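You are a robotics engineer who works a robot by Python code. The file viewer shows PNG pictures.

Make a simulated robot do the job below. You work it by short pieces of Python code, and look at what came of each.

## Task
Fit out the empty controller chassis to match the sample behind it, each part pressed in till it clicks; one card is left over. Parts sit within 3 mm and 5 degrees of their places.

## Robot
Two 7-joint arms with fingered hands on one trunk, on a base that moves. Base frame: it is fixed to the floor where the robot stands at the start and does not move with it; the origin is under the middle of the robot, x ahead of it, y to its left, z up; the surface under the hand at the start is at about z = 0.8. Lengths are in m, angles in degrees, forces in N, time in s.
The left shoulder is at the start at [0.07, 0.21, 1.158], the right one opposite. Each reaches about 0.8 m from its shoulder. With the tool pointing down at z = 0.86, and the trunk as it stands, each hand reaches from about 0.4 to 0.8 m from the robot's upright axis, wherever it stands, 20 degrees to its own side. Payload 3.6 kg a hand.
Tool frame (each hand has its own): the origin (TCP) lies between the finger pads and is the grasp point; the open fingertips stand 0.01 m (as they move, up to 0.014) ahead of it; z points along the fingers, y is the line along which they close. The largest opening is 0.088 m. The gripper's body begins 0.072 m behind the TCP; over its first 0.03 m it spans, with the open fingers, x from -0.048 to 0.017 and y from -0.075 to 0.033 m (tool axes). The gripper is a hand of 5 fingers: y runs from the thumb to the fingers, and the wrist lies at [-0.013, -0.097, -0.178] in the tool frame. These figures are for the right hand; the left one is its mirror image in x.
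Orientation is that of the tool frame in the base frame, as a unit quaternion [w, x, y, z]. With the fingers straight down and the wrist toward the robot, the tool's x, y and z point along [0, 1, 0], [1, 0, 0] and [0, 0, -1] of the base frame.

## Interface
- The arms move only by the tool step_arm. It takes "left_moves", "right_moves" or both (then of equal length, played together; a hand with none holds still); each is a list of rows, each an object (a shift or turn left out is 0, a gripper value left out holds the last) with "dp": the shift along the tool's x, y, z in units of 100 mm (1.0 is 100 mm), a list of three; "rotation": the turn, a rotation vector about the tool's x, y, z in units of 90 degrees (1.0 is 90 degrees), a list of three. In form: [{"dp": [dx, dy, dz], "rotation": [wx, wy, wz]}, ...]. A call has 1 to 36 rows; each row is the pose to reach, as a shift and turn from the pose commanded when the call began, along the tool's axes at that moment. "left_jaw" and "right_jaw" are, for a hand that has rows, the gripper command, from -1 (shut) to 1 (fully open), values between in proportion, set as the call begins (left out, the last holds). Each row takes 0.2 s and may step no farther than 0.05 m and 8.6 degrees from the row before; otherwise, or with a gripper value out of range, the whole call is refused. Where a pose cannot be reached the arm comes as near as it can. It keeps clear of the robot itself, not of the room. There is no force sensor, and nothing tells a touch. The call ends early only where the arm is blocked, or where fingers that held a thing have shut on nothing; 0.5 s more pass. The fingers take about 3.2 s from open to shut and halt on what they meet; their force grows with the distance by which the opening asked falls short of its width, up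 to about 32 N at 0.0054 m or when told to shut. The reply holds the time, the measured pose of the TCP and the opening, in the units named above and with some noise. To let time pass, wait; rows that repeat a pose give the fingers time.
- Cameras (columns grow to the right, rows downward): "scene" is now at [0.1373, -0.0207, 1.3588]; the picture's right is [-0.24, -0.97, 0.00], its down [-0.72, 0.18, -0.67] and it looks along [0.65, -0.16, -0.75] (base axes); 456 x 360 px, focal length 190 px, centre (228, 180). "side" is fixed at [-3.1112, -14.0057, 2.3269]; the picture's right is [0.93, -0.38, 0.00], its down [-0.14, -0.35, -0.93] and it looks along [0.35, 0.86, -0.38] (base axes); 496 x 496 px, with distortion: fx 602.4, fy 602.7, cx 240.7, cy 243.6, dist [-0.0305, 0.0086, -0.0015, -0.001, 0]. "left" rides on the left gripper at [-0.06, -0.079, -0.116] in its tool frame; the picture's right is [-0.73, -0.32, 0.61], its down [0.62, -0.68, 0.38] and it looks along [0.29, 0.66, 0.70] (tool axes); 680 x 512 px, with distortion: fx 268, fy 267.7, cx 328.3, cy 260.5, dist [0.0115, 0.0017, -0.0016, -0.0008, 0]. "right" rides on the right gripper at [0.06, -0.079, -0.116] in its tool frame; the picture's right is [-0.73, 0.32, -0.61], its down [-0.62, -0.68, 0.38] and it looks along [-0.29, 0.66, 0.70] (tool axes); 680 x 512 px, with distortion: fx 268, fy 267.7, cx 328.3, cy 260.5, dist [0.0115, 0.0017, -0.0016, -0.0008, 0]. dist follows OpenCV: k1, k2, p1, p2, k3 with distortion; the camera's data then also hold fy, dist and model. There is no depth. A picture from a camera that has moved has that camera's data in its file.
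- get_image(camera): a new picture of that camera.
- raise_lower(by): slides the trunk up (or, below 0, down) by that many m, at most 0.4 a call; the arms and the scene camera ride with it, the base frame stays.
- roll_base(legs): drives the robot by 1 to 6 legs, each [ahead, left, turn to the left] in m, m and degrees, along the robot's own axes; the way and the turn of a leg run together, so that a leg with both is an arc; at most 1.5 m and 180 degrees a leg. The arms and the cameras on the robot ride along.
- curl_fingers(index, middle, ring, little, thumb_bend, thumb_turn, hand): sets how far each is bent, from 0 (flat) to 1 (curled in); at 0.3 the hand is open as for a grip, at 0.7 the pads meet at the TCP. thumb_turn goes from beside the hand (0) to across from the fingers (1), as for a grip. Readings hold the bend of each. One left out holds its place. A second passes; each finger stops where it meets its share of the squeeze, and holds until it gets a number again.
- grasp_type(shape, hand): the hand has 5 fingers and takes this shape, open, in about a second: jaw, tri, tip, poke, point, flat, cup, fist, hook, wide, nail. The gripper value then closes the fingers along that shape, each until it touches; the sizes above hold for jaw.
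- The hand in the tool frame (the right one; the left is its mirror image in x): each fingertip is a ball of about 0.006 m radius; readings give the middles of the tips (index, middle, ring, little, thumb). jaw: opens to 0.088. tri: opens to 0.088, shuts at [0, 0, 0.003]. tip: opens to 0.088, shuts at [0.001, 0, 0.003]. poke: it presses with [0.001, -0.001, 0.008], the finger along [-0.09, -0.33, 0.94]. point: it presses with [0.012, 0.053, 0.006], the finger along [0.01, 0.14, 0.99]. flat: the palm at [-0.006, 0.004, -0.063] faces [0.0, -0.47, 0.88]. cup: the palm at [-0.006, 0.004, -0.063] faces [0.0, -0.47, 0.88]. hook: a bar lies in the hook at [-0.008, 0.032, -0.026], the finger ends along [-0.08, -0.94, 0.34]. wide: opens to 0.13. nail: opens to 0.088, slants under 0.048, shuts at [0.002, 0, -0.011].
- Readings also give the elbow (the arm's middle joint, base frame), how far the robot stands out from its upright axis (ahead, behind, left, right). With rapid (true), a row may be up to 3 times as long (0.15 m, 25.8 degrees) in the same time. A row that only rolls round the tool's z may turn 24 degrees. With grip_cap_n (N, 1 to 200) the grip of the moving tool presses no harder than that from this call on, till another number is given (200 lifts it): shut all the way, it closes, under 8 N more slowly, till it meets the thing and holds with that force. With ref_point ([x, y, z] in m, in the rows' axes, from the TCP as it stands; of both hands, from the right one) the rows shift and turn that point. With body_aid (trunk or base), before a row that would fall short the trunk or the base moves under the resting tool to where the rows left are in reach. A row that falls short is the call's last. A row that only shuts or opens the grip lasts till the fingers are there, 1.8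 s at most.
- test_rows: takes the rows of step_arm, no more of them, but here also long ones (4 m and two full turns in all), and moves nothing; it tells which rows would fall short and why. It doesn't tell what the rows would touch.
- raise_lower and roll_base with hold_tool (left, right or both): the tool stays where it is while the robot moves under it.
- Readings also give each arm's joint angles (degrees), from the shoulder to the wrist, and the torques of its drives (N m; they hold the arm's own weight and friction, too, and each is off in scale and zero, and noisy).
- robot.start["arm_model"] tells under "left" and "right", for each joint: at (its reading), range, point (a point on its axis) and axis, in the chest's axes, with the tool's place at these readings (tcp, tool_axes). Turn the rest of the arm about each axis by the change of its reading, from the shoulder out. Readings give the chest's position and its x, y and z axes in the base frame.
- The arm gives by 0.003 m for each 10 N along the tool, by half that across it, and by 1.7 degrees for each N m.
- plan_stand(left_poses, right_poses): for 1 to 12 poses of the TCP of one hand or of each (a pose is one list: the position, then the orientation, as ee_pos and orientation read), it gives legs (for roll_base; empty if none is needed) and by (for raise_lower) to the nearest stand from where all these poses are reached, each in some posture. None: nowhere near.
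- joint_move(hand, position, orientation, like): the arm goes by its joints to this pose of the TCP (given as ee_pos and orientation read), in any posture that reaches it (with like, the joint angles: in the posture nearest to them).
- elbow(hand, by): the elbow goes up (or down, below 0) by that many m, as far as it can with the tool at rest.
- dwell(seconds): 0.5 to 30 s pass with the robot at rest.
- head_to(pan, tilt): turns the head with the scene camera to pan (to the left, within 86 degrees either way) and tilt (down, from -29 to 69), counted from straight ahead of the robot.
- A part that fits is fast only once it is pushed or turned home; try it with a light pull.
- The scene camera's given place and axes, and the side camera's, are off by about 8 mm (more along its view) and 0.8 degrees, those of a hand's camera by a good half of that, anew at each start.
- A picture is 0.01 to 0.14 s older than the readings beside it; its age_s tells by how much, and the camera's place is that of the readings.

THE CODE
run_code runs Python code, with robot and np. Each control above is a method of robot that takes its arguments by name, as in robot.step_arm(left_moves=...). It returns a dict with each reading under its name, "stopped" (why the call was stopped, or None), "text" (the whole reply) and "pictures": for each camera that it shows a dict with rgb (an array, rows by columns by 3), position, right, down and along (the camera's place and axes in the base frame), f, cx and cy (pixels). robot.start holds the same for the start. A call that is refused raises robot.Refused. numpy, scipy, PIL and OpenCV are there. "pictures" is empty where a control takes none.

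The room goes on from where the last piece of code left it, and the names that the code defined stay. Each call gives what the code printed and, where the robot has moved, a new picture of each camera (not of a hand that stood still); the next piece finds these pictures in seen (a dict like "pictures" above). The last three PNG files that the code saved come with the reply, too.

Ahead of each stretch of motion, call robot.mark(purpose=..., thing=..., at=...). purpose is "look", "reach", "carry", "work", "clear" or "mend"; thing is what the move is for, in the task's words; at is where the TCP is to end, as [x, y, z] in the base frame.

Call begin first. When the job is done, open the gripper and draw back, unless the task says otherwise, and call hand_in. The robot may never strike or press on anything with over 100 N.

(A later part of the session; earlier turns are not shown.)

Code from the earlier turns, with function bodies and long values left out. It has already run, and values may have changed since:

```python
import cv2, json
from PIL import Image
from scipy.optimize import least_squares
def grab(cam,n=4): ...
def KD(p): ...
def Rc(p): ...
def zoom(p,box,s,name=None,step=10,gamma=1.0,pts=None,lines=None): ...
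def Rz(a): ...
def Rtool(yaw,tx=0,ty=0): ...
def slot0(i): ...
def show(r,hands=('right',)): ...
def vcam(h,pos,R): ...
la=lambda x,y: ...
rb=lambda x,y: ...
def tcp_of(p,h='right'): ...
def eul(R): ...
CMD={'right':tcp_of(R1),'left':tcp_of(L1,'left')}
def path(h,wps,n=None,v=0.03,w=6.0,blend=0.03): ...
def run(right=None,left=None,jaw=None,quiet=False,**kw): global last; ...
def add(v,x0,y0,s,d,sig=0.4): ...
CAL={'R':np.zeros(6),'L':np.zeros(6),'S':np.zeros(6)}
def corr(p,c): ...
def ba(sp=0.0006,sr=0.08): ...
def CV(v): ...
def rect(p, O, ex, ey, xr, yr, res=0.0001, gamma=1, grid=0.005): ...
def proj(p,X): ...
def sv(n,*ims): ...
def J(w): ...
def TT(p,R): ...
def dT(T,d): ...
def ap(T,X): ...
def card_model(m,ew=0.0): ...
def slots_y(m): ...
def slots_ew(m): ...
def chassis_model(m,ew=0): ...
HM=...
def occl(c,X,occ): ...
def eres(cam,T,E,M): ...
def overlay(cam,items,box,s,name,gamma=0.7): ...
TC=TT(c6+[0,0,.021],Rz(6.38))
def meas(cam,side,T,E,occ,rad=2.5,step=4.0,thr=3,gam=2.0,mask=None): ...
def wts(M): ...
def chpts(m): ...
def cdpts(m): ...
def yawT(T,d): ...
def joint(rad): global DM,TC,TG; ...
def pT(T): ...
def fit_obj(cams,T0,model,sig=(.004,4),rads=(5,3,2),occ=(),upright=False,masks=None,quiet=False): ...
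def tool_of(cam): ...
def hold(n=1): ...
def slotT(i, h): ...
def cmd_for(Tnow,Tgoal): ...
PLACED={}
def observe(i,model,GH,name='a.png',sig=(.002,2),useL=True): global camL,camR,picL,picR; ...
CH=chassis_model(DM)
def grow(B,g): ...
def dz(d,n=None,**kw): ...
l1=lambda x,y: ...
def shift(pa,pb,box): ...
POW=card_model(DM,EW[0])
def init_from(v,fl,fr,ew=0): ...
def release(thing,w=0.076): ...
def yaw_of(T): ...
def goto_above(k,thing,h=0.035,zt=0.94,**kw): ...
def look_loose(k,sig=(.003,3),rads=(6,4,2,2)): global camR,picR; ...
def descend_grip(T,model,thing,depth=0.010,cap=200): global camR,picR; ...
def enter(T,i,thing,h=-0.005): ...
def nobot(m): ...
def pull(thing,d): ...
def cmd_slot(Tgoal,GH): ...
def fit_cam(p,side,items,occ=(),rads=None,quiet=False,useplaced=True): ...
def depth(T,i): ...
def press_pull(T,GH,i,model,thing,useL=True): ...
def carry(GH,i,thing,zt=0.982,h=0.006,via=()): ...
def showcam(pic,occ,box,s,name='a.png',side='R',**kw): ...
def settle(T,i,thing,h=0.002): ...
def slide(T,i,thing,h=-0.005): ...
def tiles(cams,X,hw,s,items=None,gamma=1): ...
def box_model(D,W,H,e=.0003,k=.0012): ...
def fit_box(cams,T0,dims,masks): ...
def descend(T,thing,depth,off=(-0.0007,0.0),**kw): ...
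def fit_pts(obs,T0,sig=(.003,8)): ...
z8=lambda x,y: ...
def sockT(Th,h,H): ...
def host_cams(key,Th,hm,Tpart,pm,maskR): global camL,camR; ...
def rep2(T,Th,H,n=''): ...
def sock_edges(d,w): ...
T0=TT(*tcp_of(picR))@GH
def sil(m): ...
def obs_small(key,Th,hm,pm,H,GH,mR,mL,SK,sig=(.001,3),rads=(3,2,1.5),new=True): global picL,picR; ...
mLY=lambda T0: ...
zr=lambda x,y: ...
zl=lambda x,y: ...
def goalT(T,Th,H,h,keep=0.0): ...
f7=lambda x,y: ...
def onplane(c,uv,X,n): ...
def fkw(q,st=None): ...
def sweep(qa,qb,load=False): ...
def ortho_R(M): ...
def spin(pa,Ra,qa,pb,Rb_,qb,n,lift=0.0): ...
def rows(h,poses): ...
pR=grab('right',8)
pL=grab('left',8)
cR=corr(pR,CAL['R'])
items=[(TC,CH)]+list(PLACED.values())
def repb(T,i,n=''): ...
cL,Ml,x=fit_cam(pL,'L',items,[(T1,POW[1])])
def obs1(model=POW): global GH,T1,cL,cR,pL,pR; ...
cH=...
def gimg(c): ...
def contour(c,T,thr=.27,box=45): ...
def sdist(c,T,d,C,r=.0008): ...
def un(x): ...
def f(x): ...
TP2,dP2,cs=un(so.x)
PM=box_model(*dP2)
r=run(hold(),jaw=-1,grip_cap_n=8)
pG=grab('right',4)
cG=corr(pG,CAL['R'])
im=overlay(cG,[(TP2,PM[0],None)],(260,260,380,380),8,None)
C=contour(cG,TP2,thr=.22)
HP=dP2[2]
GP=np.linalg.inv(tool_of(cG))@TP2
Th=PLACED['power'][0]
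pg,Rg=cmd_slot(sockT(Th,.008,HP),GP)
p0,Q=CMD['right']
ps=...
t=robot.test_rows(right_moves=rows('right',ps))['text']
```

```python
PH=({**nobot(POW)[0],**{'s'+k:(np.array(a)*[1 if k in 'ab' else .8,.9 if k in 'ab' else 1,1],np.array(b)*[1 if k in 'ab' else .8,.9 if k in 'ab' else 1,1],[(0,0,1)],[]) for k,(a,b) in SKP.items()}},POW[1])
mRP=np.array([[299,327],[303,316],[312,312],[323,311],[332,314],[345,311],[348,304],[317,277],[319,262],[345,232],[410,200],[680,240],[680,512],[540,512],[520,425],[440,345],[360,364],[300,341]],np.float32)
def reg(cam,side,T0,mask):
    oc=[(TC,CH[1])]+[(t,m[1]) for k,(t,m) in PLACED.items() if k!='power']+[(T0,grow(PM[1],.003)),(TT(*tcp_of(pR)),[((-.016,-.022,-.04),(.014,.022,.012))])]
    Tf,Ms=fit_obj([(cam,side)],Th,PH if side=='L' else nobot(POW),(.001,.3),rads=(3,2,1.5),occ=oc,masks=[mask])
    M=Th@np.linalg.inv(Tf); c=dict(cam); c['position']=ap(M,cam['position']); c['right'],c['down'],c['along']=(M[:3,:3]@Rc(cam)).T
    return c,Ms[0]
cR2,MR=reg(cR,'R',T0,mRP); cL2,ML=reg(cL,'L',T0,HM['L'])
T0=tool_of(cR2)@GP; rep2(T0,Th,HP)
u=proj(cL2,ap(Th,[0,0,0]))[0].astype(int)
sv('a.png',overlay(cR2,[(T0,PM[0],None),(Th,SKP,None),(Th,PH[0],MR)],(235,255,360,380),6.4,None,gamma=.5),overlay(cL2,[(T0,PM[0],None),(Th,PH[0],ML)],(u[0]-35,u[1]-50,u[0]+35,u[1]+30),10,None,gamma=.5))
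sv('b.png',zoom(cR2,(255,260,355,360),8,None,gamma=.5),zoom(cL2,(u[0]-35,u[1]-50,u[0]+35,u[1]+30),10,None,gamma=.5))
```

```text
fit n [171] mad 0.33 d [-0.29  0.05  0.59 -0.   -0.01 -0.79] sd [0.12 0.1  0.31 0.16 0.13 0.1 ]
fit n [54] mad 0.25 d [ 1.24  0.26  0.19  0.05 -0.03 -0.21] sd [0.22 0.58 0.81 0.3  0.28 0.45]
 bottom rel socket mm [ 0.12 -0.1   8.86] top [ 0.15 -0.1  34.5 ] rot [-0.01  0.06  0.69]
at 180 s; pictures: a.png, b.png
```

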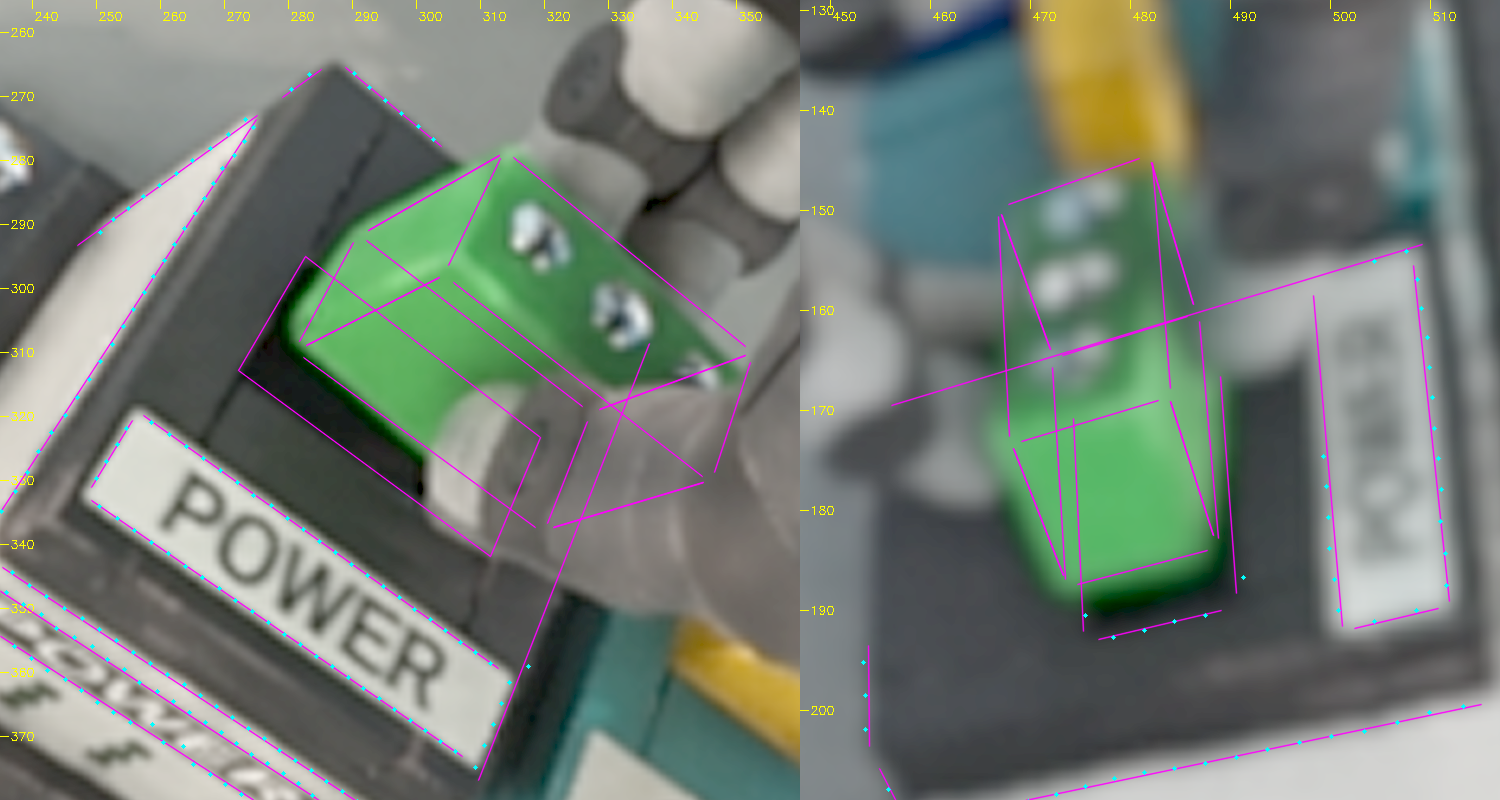

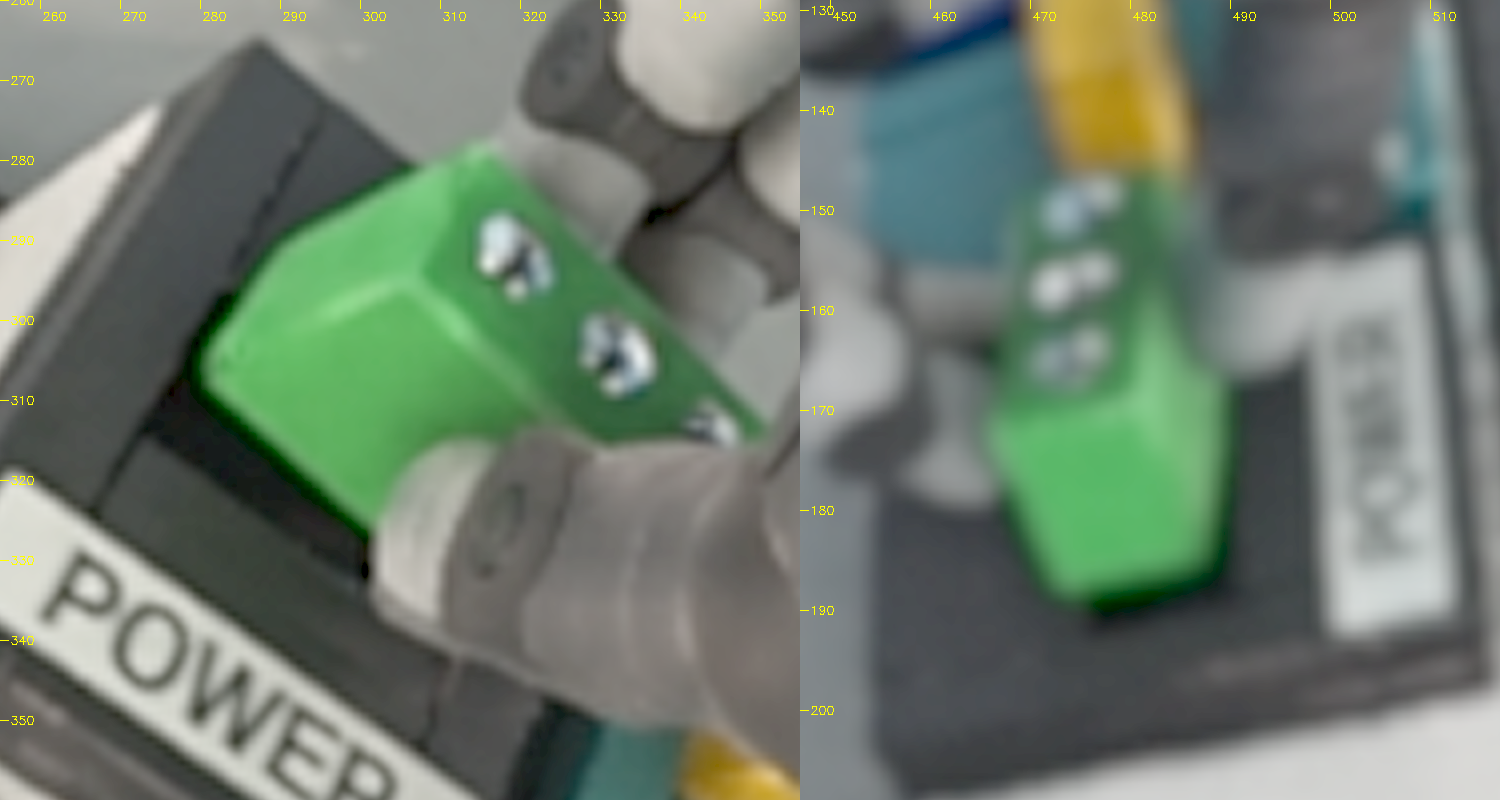

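```python
def screw_uv(c,u0,rad):
    g=gimg(c)['g']; Y,X=np.mgrid[:g.shape[0],:g.shape[1]]; u=np.array(u0,float)
    for _ in range(8):
        m=((X-u[0])**2+(Y-u[1])**2<rad**2); w=np.clip(np.percentile(g[m],85)*.8-g[m],0,.2); u=np.array([w@X[m],w@Y[m]])/w.sum()
    return u
SS=[]
for u0 in [(288.8,304),(300.6,313),(312.2,321.3)]:
    uu=screw_uv(cH,u0,6); 
    so=least_squares(lambda x:proj(cH,ap(TP2,[0,x[0],x[1]]))[0]-uu,[0,0],x_scale=.001); SS.append(so.x); print(uu.round(1),(so.x*1000).round(2))
sp=(SS[0][0]-SS[2][0])/2; SCR=np.array([[0,s*sp,.0008] for s in (1,0,-1)])
def mLP(T):
    u=proj(cL2,ap(T,[0,0,0]))[0]
    return np.array([[-30,-30],[30,-30],[30,10],[6,10],[6,-8],[-6,-8],[-6,14],[-30,14]],np.float32)+u.astype(np.float32)
def fit_plug(T0,model=None,show=True):
    E,B=model or PM; x=np.zeros(6); S=np.r_[np.ones(3)*.0015,np.ones(3)*np.radians(6)]; T=T0
    oc=[(Th,[((-.029,-.025,-.02),(.029,.025,0.0005))])]
    for rad in (3.5,2.5,2,1.5):
        cams=[(cR2,'R',mRP),(cL2,'L',mLP(T))]
        Ms=[meas(c,s,T,E,[(T,B)]+oc,rad,step=2,thr=8,mask=m) for c,s,m in cams]
        ob=[(cR2,P,screw_uv(cR2,proj(cR2,ap(T,P))[0],7)) for P in SCR[:2]]+[(cL2,P,screw_uv(cL2,proj(cL2,ap(T,P))[0],4.6)) for P in SCR[:2]]
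        f=lambda x:np.concatenate([eres(c,dT(T0,x),E,M)*wts(M)/(.6 if s=='R' else .9) for (c,s,_),M in zip(cams,Ms)]+[(proj(c,ap(dT(T0,x),P))[0]-uv)/(.25 if c is cR2 else .6) for c,P,uv in ob]+[x/S])
        so=least_squares(f,x,loss='soft_l1',x_scale=S); x=so.x; T=dT(T0,x)
    print('n',[len(M) for M in Ms],'mad',np.median(np.abs(so.fun)).round(2),'scr',so.fun[-14:-6].round(1)); rep2(T,Th,HP); G=np.linalg.inv(tool_of(cR2))@T; print('G',pT(G),'tool-cmd',((tool_of(cR2)[:3,3]-CMD['right'][0])*1000).round(2))
    u=proj(cL2,ap(Th,[0,0,0]))[0].astype(int)
    if show: sv('a.png',overlay(cR2,[(T,E,Ms[0]),(Th,SKP,None)],(255,260,355,360),8,None,gamma=.6),overlay(cL2,[(T,E,Ms[1]),(Th,SKP,None)],(u[0]-35,u[1]-50,u[0]+35,u[1]+30),10,None,gamma=.6))
    return T,G
Tp,G=fit_plug(T0)
```

```text
[288.9 304.1] [9.9  1.35]
[300.6 312.8] [-0.09  1.26]
[312.2 321.4] [-10.29   1.23]
n [47, 20] mad 0.36 scr [-0.5  0.8 -4.3  0.4  0.3  2.6  1.4  1.4]
 bottom rel socket mm [-0.36  1.17  8.81] top [ 0.1  -0.27 34.4 ] rot [ 3.15  1.25 -4.01]
G (array([ 0.0004, -0.0005, -0.0039]), array([-176.65,   -1.22,   94.71])) tool-cmd [-1.14  1.02  0.86]
at 180 s; pictures: a.png
```

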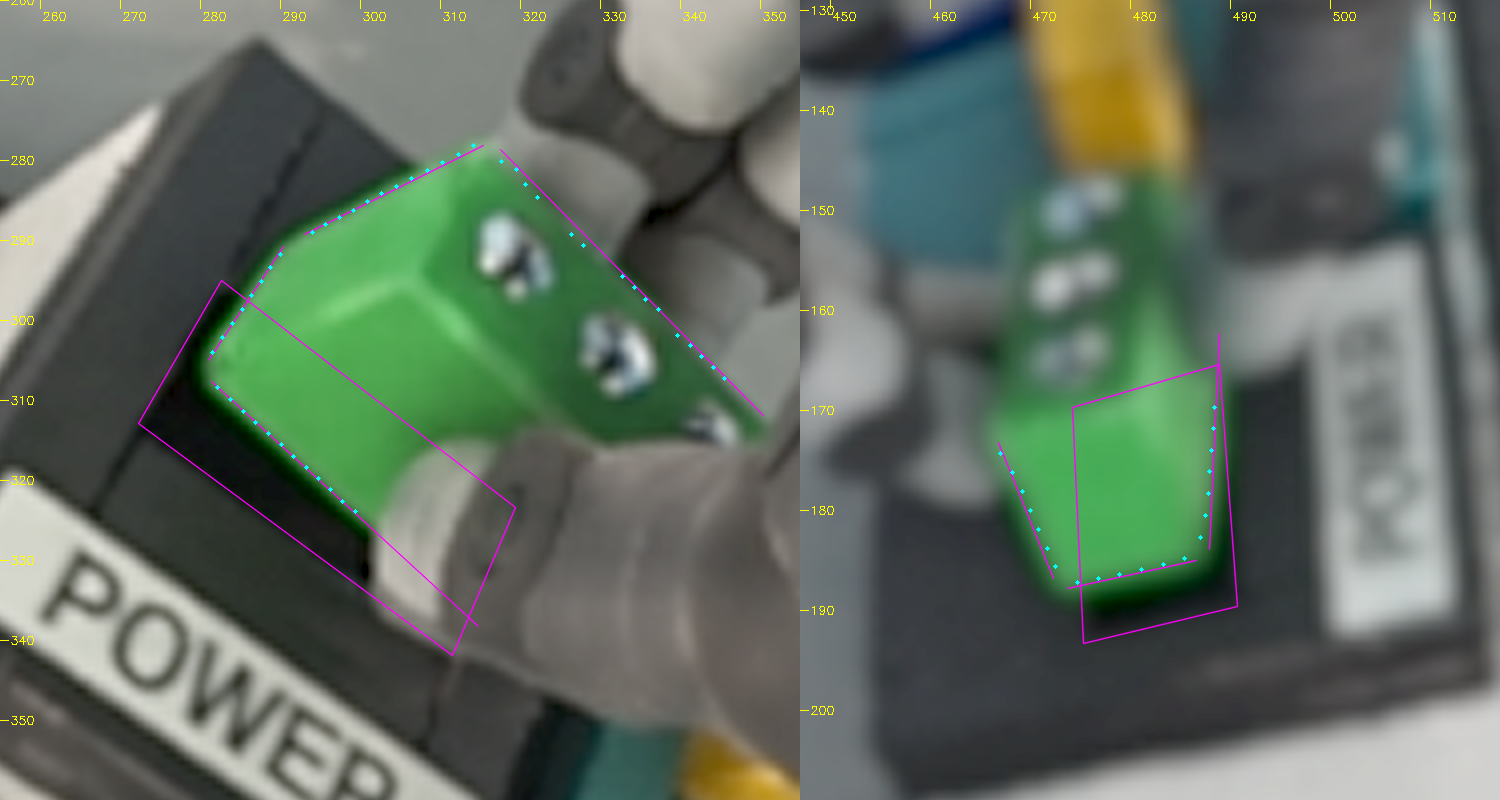

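```python
SCR[:,2]=.00125; PM=box_model(.0069,.0157,HP)
Tp,G=fit_plug(Tp,show=False)
def obs_plug(G,model=None):
    global pR,pL,cR2,cL2,cR,cL
    pR=grab('right',5); pL=grab('left',5); cR=corr(pR,CAL['R']); T0=tool_of(cR)@G
    cL,Ml,x=fit_cam(pL,'L',items,[(T0,PM[1])],quiet=True)
    cR2,MR=reg(cR,'R',T0,mRP); cL2,ML=reg(cL,'L',T0,HM['L'])
    return fit_plug(tool_of(cR2)@G,model)
p,R=cmd_for(Tp,goalT(Tp,Th,HP,.0018,keep=0.1)); print(p-CMD['right'][0],eul(R))
robot.mark(purpose='carry',thing='green plug',at=p.tolist())
r=run(path('right',[(p,R)],n=4)); print(r['right_fingertips'])
Tp,G=obs_plug(G)
```

```text
n [49, 20] mad 0.24 scr [ 0.5 -0.  -2.8 -0.8  0.5  2.1  1.4  1. ]
 bottom rel socket mm [-0.53  1.29  8.93] top [-0.02 -0.08 34.53] rot [ 3.    1.33 -3.43]
G (array([ 0.0006, -0.0007, -0.004 ]), array([-176.8 ,   -1.3 ,   94.12])) tool-cmd [-1.14  1.02  0.86]
[ 0.000284   -0.00015721 -0.00696822] [-2.95174762 -1.05029797  9.60457662]
right t 181.7 tcp [0.6772 0.2349 0.9077] [-3.15 -1.16  9.47] err mm [-1.2  0.5  0.6] read [0.6774, 0.2342, 0.9061] w 0.0079 q [81.0, -12.0, -110.0, 70.0, -131.0, 81.0, -74.0]
[[0.0074, 0.0104, 0.0033], [-0.0056, 0.0102, 0.0042], [-0.0206, -0.0044, -0.055], [-0.0306, -0.0047, -0.0588], [0.0012, -0.0122, 0.0029]]
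fit n [170] mad 0.31 d [ 0.66 -0.24  0.29  0.08  0.09 -0.86] sd [0.12 0.09 0.26 0.15 0.12 0.1 ]
fit n [46] mad 0.32 d [ 1.22  0.24  0.25  0.05 -0.03 -0.45] sd [0.22 0.6  0.85 0.31 0.28 0.68]
n [50, 12] mad 0.28 scr [ 0.1 -0.1 -1.5 -0.5  0.8  1.2  0.2  1.7]
 bottom rel socket mm [-0.91 -0.25  1.84] top [-1.14 -0.15 27.48] rot [-0.22 -0.51 -0.66]
G (array([ 0.0009, -0.0011, -0.0045]), array([-177.09,   -0.98,   94.49])) tool-cmd [-1.92  0.65  0.36]
at 182 s; pictures: scene, right, side, a.png
```

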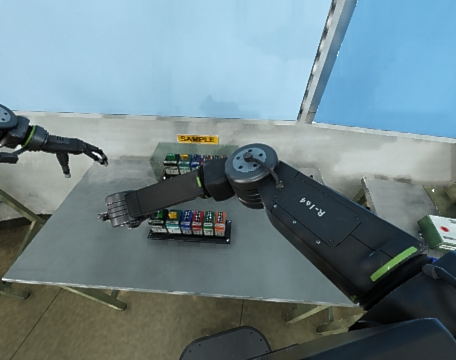

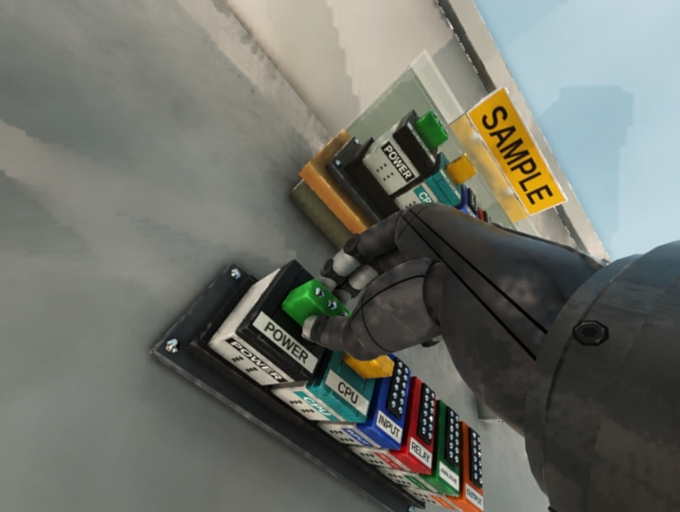

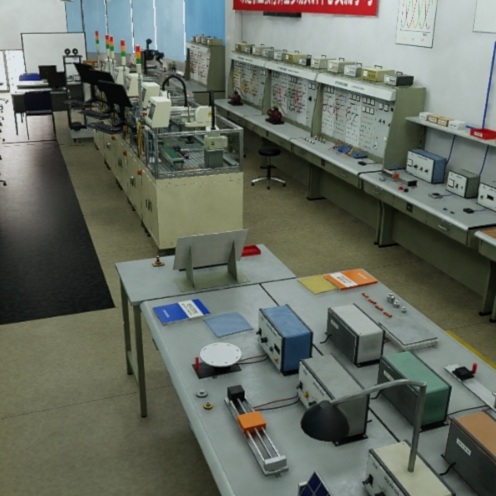

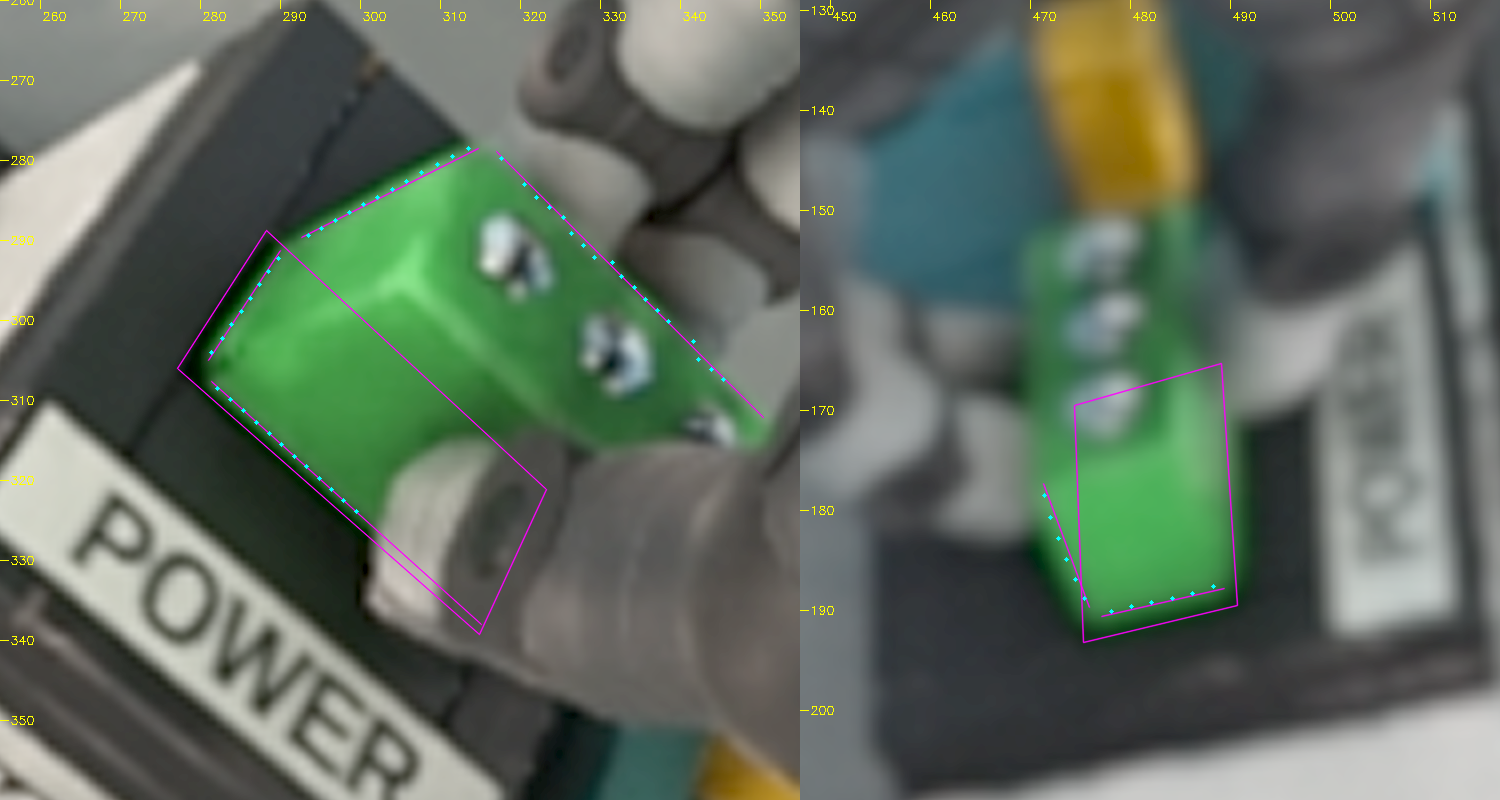

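```python
p0,Q=CMD['right']; p1=p0+Th[:3,:3]@[.0007,.0001,-.0005]; R1=Rz(.5)@Q
robot.mark(purpose='carry',thing='green plug',at=(p1+[0,0,-.004]).tolist())
r=run([(p1,R1),(p1+[0,0,-.0007],R1),(p1+[0,0,-.0018],R1),(p1+[0,0,-.003],R1),(p1+[0,0,-.004],R1)]); print(r['right_fingertips'],r['right_joint torques'])
Tp,G=obs_plug(G,nobot(PM))
```

```text
right t 183.1 tcp [0.6769 0.2354 0.9029] [-3.17 -1.07 10.07] err mm [-2.1  0.8  0.3] read [0.6769, 0.2349, 0.9026] w 0.0079 q [79.0, -11.0, -109.0, 69.0, -132.0, 81.0, -75.0]
[[0.0074, 0.0104, 0.0033], [-0.0056, 0.0102, 0.0042], [-0.0206, -0.0044, -0.055], [-0.0306, -0.0047, -0.0588], [0.0012, -0.0122, 0.0029]] [12.85, -1.55, 3.97, 0.73, -0.51, 0.27, 0.06]
fit n [164] mad 0.33 d [ 0.07 -0.28  0.01  0.09  0.13 -0.73] sd [0.14 0.1  0.31 0.15 0.13 0.1 ]
fit n [45] mad 0.32 d [ 1.21  0.34  0.57  0.02 -0.02 -0.18] sd [0.24 0.74 1.08 0.3  0.28 0.41]
n [25, 6] mad 0.32 scr [-0.1 -0.  -0.8 -0.9  0.4  0.3  0.4  1.1]
 bottom rel socket mm [-0.01  0.29 -3.19] top [-0.21  0.12 22.45] rot [ 0.37 -0.45  0.94]
G (array([ 0.0006, -0.0006, -0.004 ]), array([-176.44,   -0.92,   93.36])) tool-cmd [-2.25  1.08  0.33]
at 183 s; pictures: scene, right, side, a.png
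```

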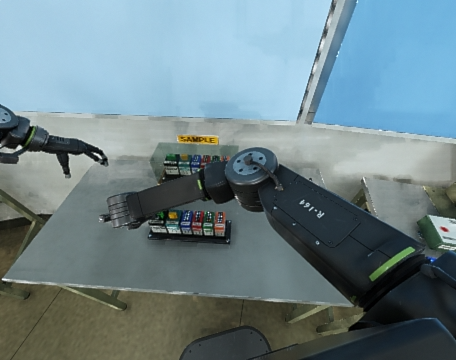

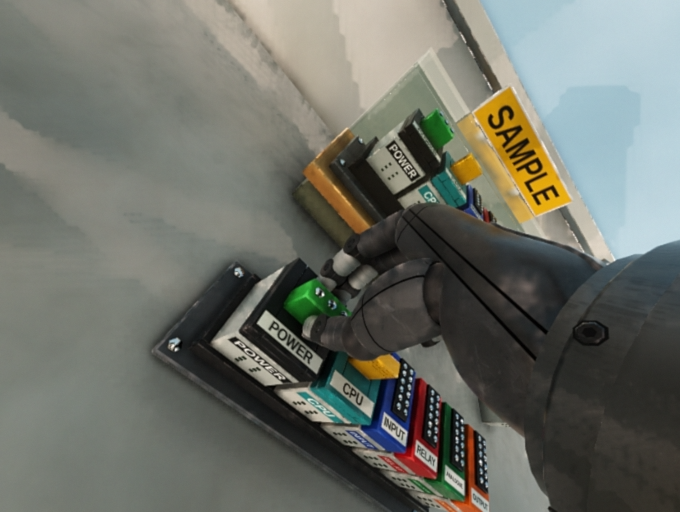

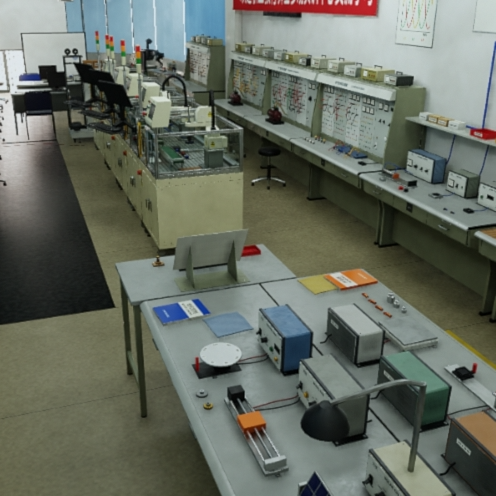

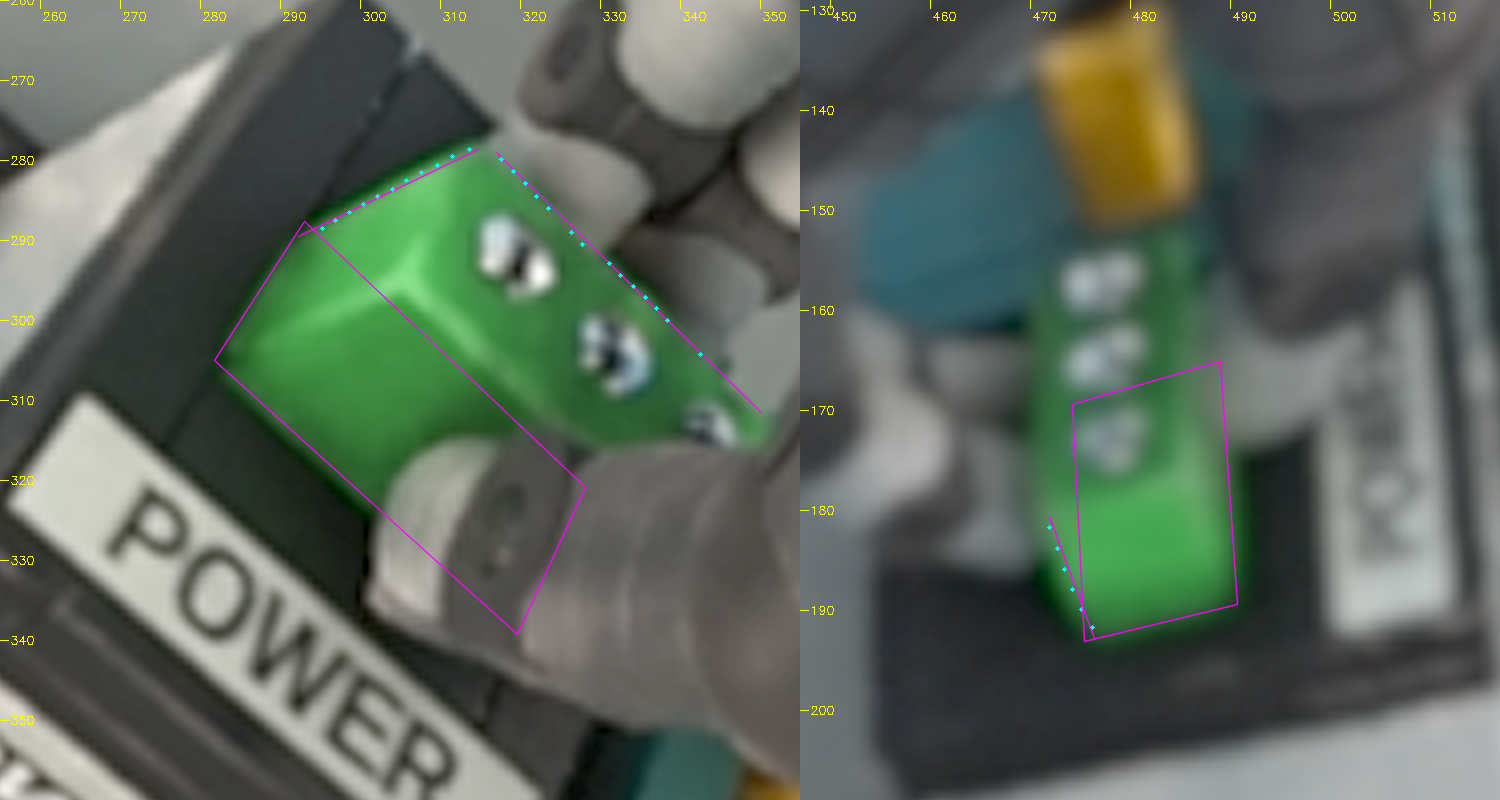

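```python
robot.mark(purpose='work',thing='green plug',at=(CMD['right'][0]+[0,0,-.011]).tolist())
r=dz(-0.011,7,grip_cap_n=19)
Tp,G=obs_plug(G,nobot(PM))
```

```text
right t 184.5 tcp [0.6775 0.2364 0.8993] [-3.16 -1.11 10.13] err mm [-1.6  1.8  7.8] read [0.6768, 0.2349, 0.898] w 0.0065 q [78.0, -12.0, -108.0, 68.0, -134.0, 81.0, -76.0]
tq [7.23, -3.65, 1.57, 1.13, 0.59, -0.87, -0.06] tips [[0.0082, 0.0112, 0.0032], [-0.0068, 0.0092, 0.0033], [0.0009, -0.0113, 0.0031]]
fit n [162] mad 0.28 d [ 0.65  0.92  1.49 -0.01  0.14 -0.71] sd [0.13 0.09 0.27 0.13 0.11 0.09]
fit n [44] mad 0.29 d [ 1.26  0.53  0.23  0.04 -0.01 -0.78] sd [0.21 0.65 0.92 0.3  0.28 0.69]
n [19, 5] mad 0.38 scr [-0.1 -0.1 -0.6 -0.4  0.2  1.5  0.4  1.6]
 bottom rel socket mm [ 0.2   0.53 -7.48] top [ 0.14 -0.47 18.14] rot [ 2.22 -0.23  2.23]
G (array([ 0.0002, -0.0003, -0.0047]), array([-174.67,   -1.14,   92.08])) tool-cmd [-2.16  0.81  6.31]
at 185 s; pictures: scene, right, side, a.png
```

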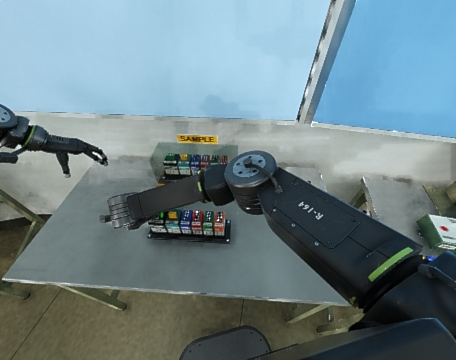

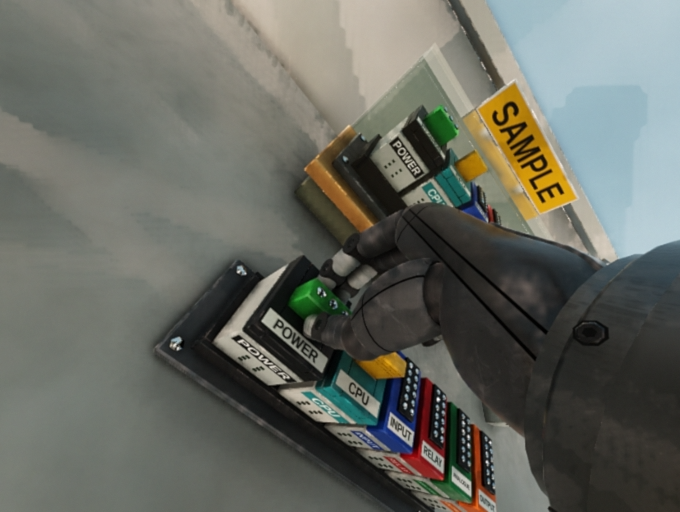

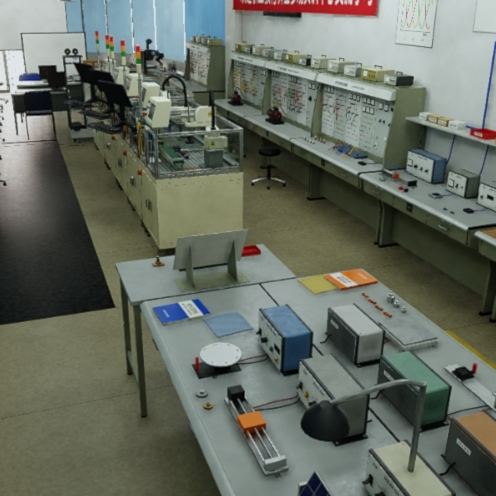

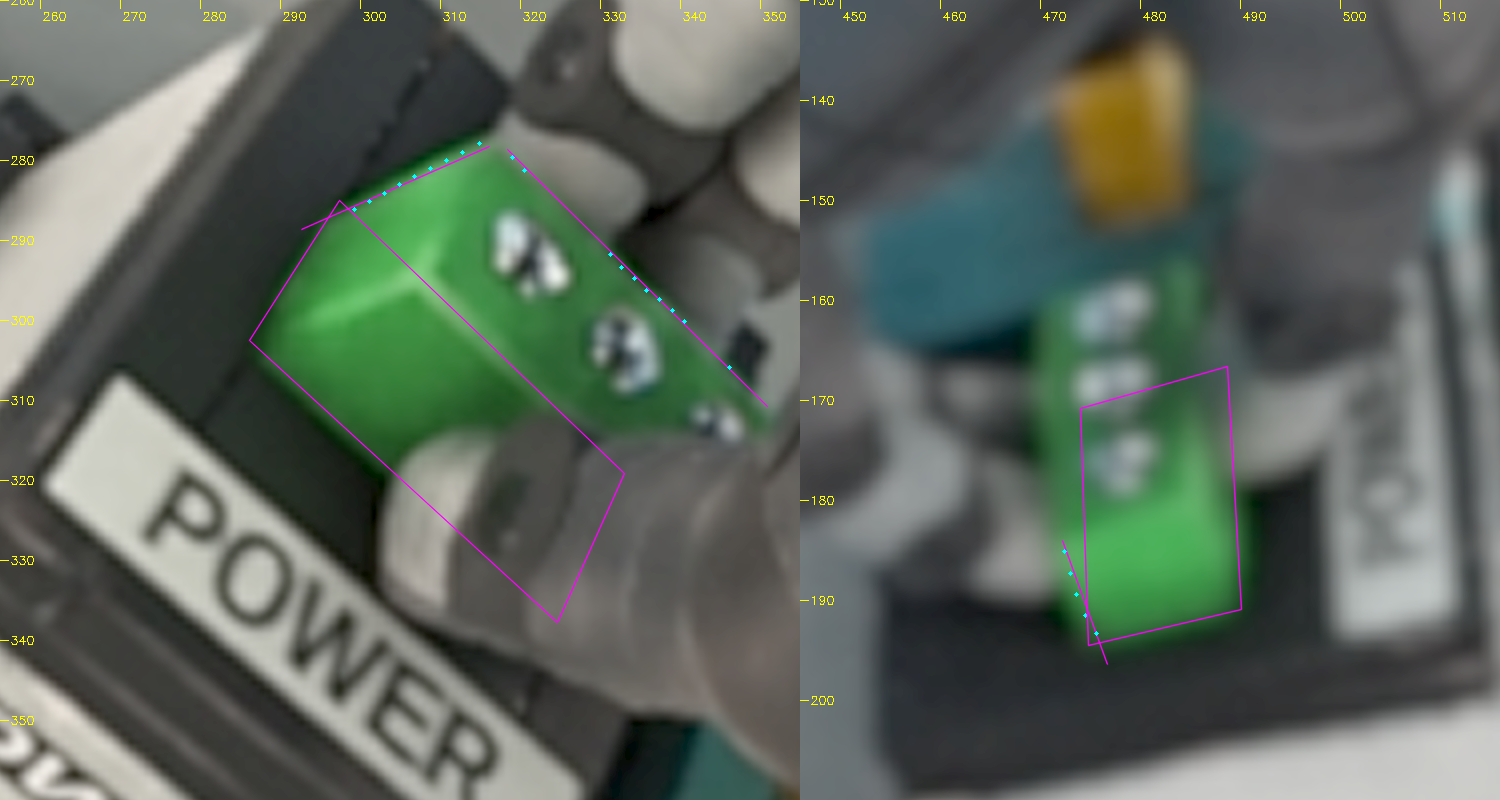

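```python
robot.mark(purpose='work',thing='green plug',at=(CMD['right'][0]+[0,0,.0085]).tolist())
r=dz(0.0085,3,grip_cap_n=14)
Tp,G=obs_plug(G,nobot(PM))
```

```text
right t 185.6 tcp [0.6769 0.2352 0.8993] [-3.15 -1.   10.21] err mm [-2.1  0.6 -0.8] read [0.677, 0.2365, 0.8991] w 0.0071 q [78.0, -11.0, -108.0, 69.0, -134.0, 82.0, -76.0]
tq [15.64, -1.48, 4.41, 0.04, -0.95, 0.59, 0.08] tips [[0.0069, 0.0111, 0.0032], [-0.0092, 0.0086, 0.0038], [0.0009, -0.0113, 0.0031]]
fit n [163] mad 0.32 d [-0.08 -0.6   0.7   0.08  0.12 -0.75] sd [0.13 0.09 0.27 0.14 0.12 0.1 ]
fit n [43] mad 0.24 d [ 1.1   0.23  0.38  0.03 -0.02 -0.83] sd [0.21 0.63 0.91 0.3  0.28 0.66]
n [23, 5] mad 0.31 scr [ 0.1 -0.5 -1.1  0.1 -0.2  1.9 -0.1 -0.2]
 bottom rel socket mm [ 1.05  0.23 -7.75] top [ 0.22 -0.53 17.86] rot [ 1.65 -1.89  1.06]
G (array([-0.0002, -0.0004, -0.0037]), array([-175.18,    0.58,   93.48])) tool-cmd [-2.13  1.24 -1.46]
at 186 s; pictures: scene, side, a.png
```

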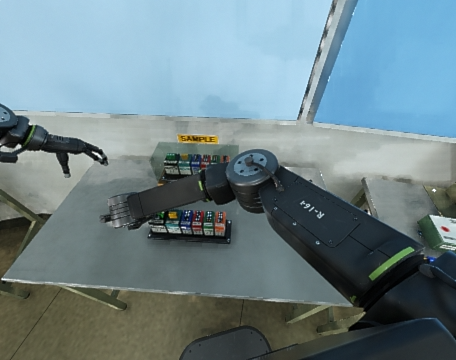

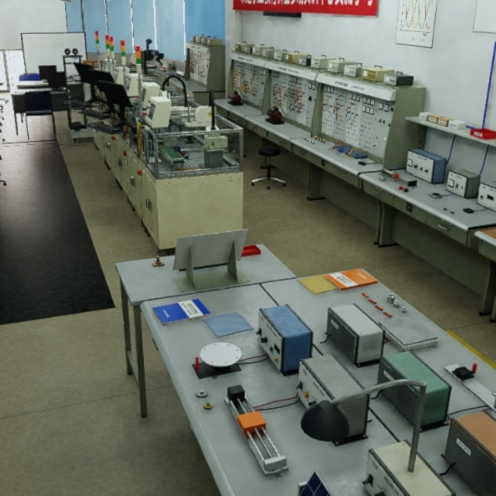

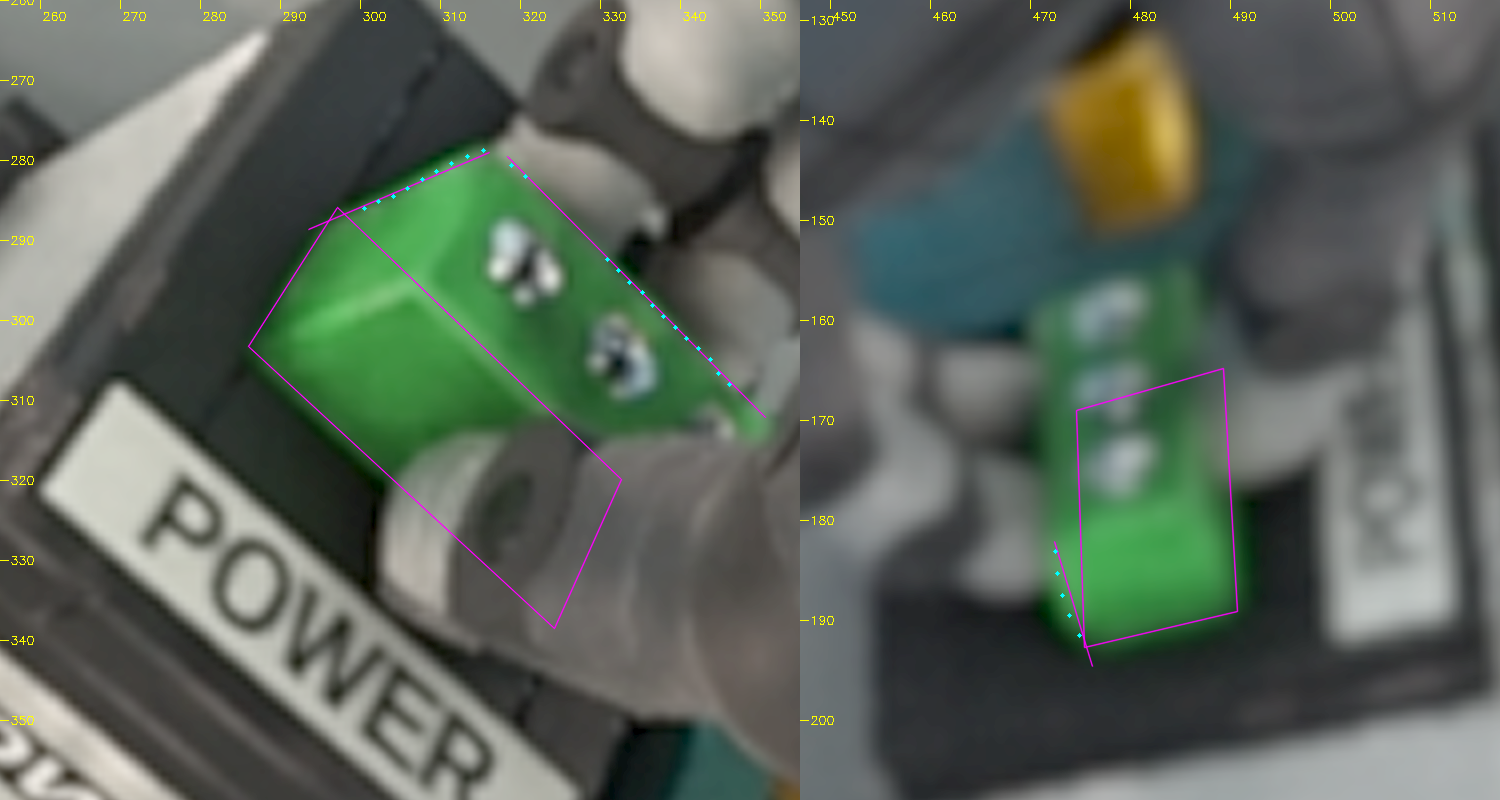

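```python
p0,Q=CMD['right']; pe=np.array([0.585,-0.04,0.99]); Re=Rtool(18)
ps=path('right',[([p0[0],p0[1],.96],Q),(pe,Re)],v=0.03,blend=0.025)
t=robot.test_rows(right_moves=rows('right',ps))['text']; print(t[:120])
robot.mark(purpose='clear',thing='green plug',at=pe.tolist())
r=run(hold(),jaw=J(.034)); print(r['right_fingertips'])
if t.startswith('every row') and r['right_width']>.028:
    r=run(ps,jaw=1)
pR=grab('right',6); pL=grab('left',6); pS=grab('scene',6)
Image.fromarray(cv2.resize(pR['rgb'],None,fx=2.2,fy=2.2,interpolation=cv2.INTER_CUBIC)).save('a.png')
zoom(pL,(230,20,570,290),4,'b.png',step=0); zoom(pS,(130,120,310,260),7,'c.png',step=0);
```

```text
right hand would fall short: row 13, 14 (row 13: joint 4 at its end (1 is at the shoulder); short by 0.015 m and 0.0 deg
right t 187.5 tcp [0.6777 0.2355 0.901 ] [-3.16 -1.15 10.07] err mm [-1.4  0.9  0.9] read [0.6783, 0.2346, 0.9007] w 0.0347 q [79.0, -11.0, -108.0, 69.0, -134.0, 82.0, -76.0]
[[0.0087, 0.023, 0.0026], [-0.0082, 0.0227, 0.0045], [-0.0216, -0.0051, -0.0479], [-0.0297, -0.0066, -0.0517], [0.0007, -0.0247, 0.0019]]
at 188 s; pictures: scene, right, side, a.png, b.png, c.png
```

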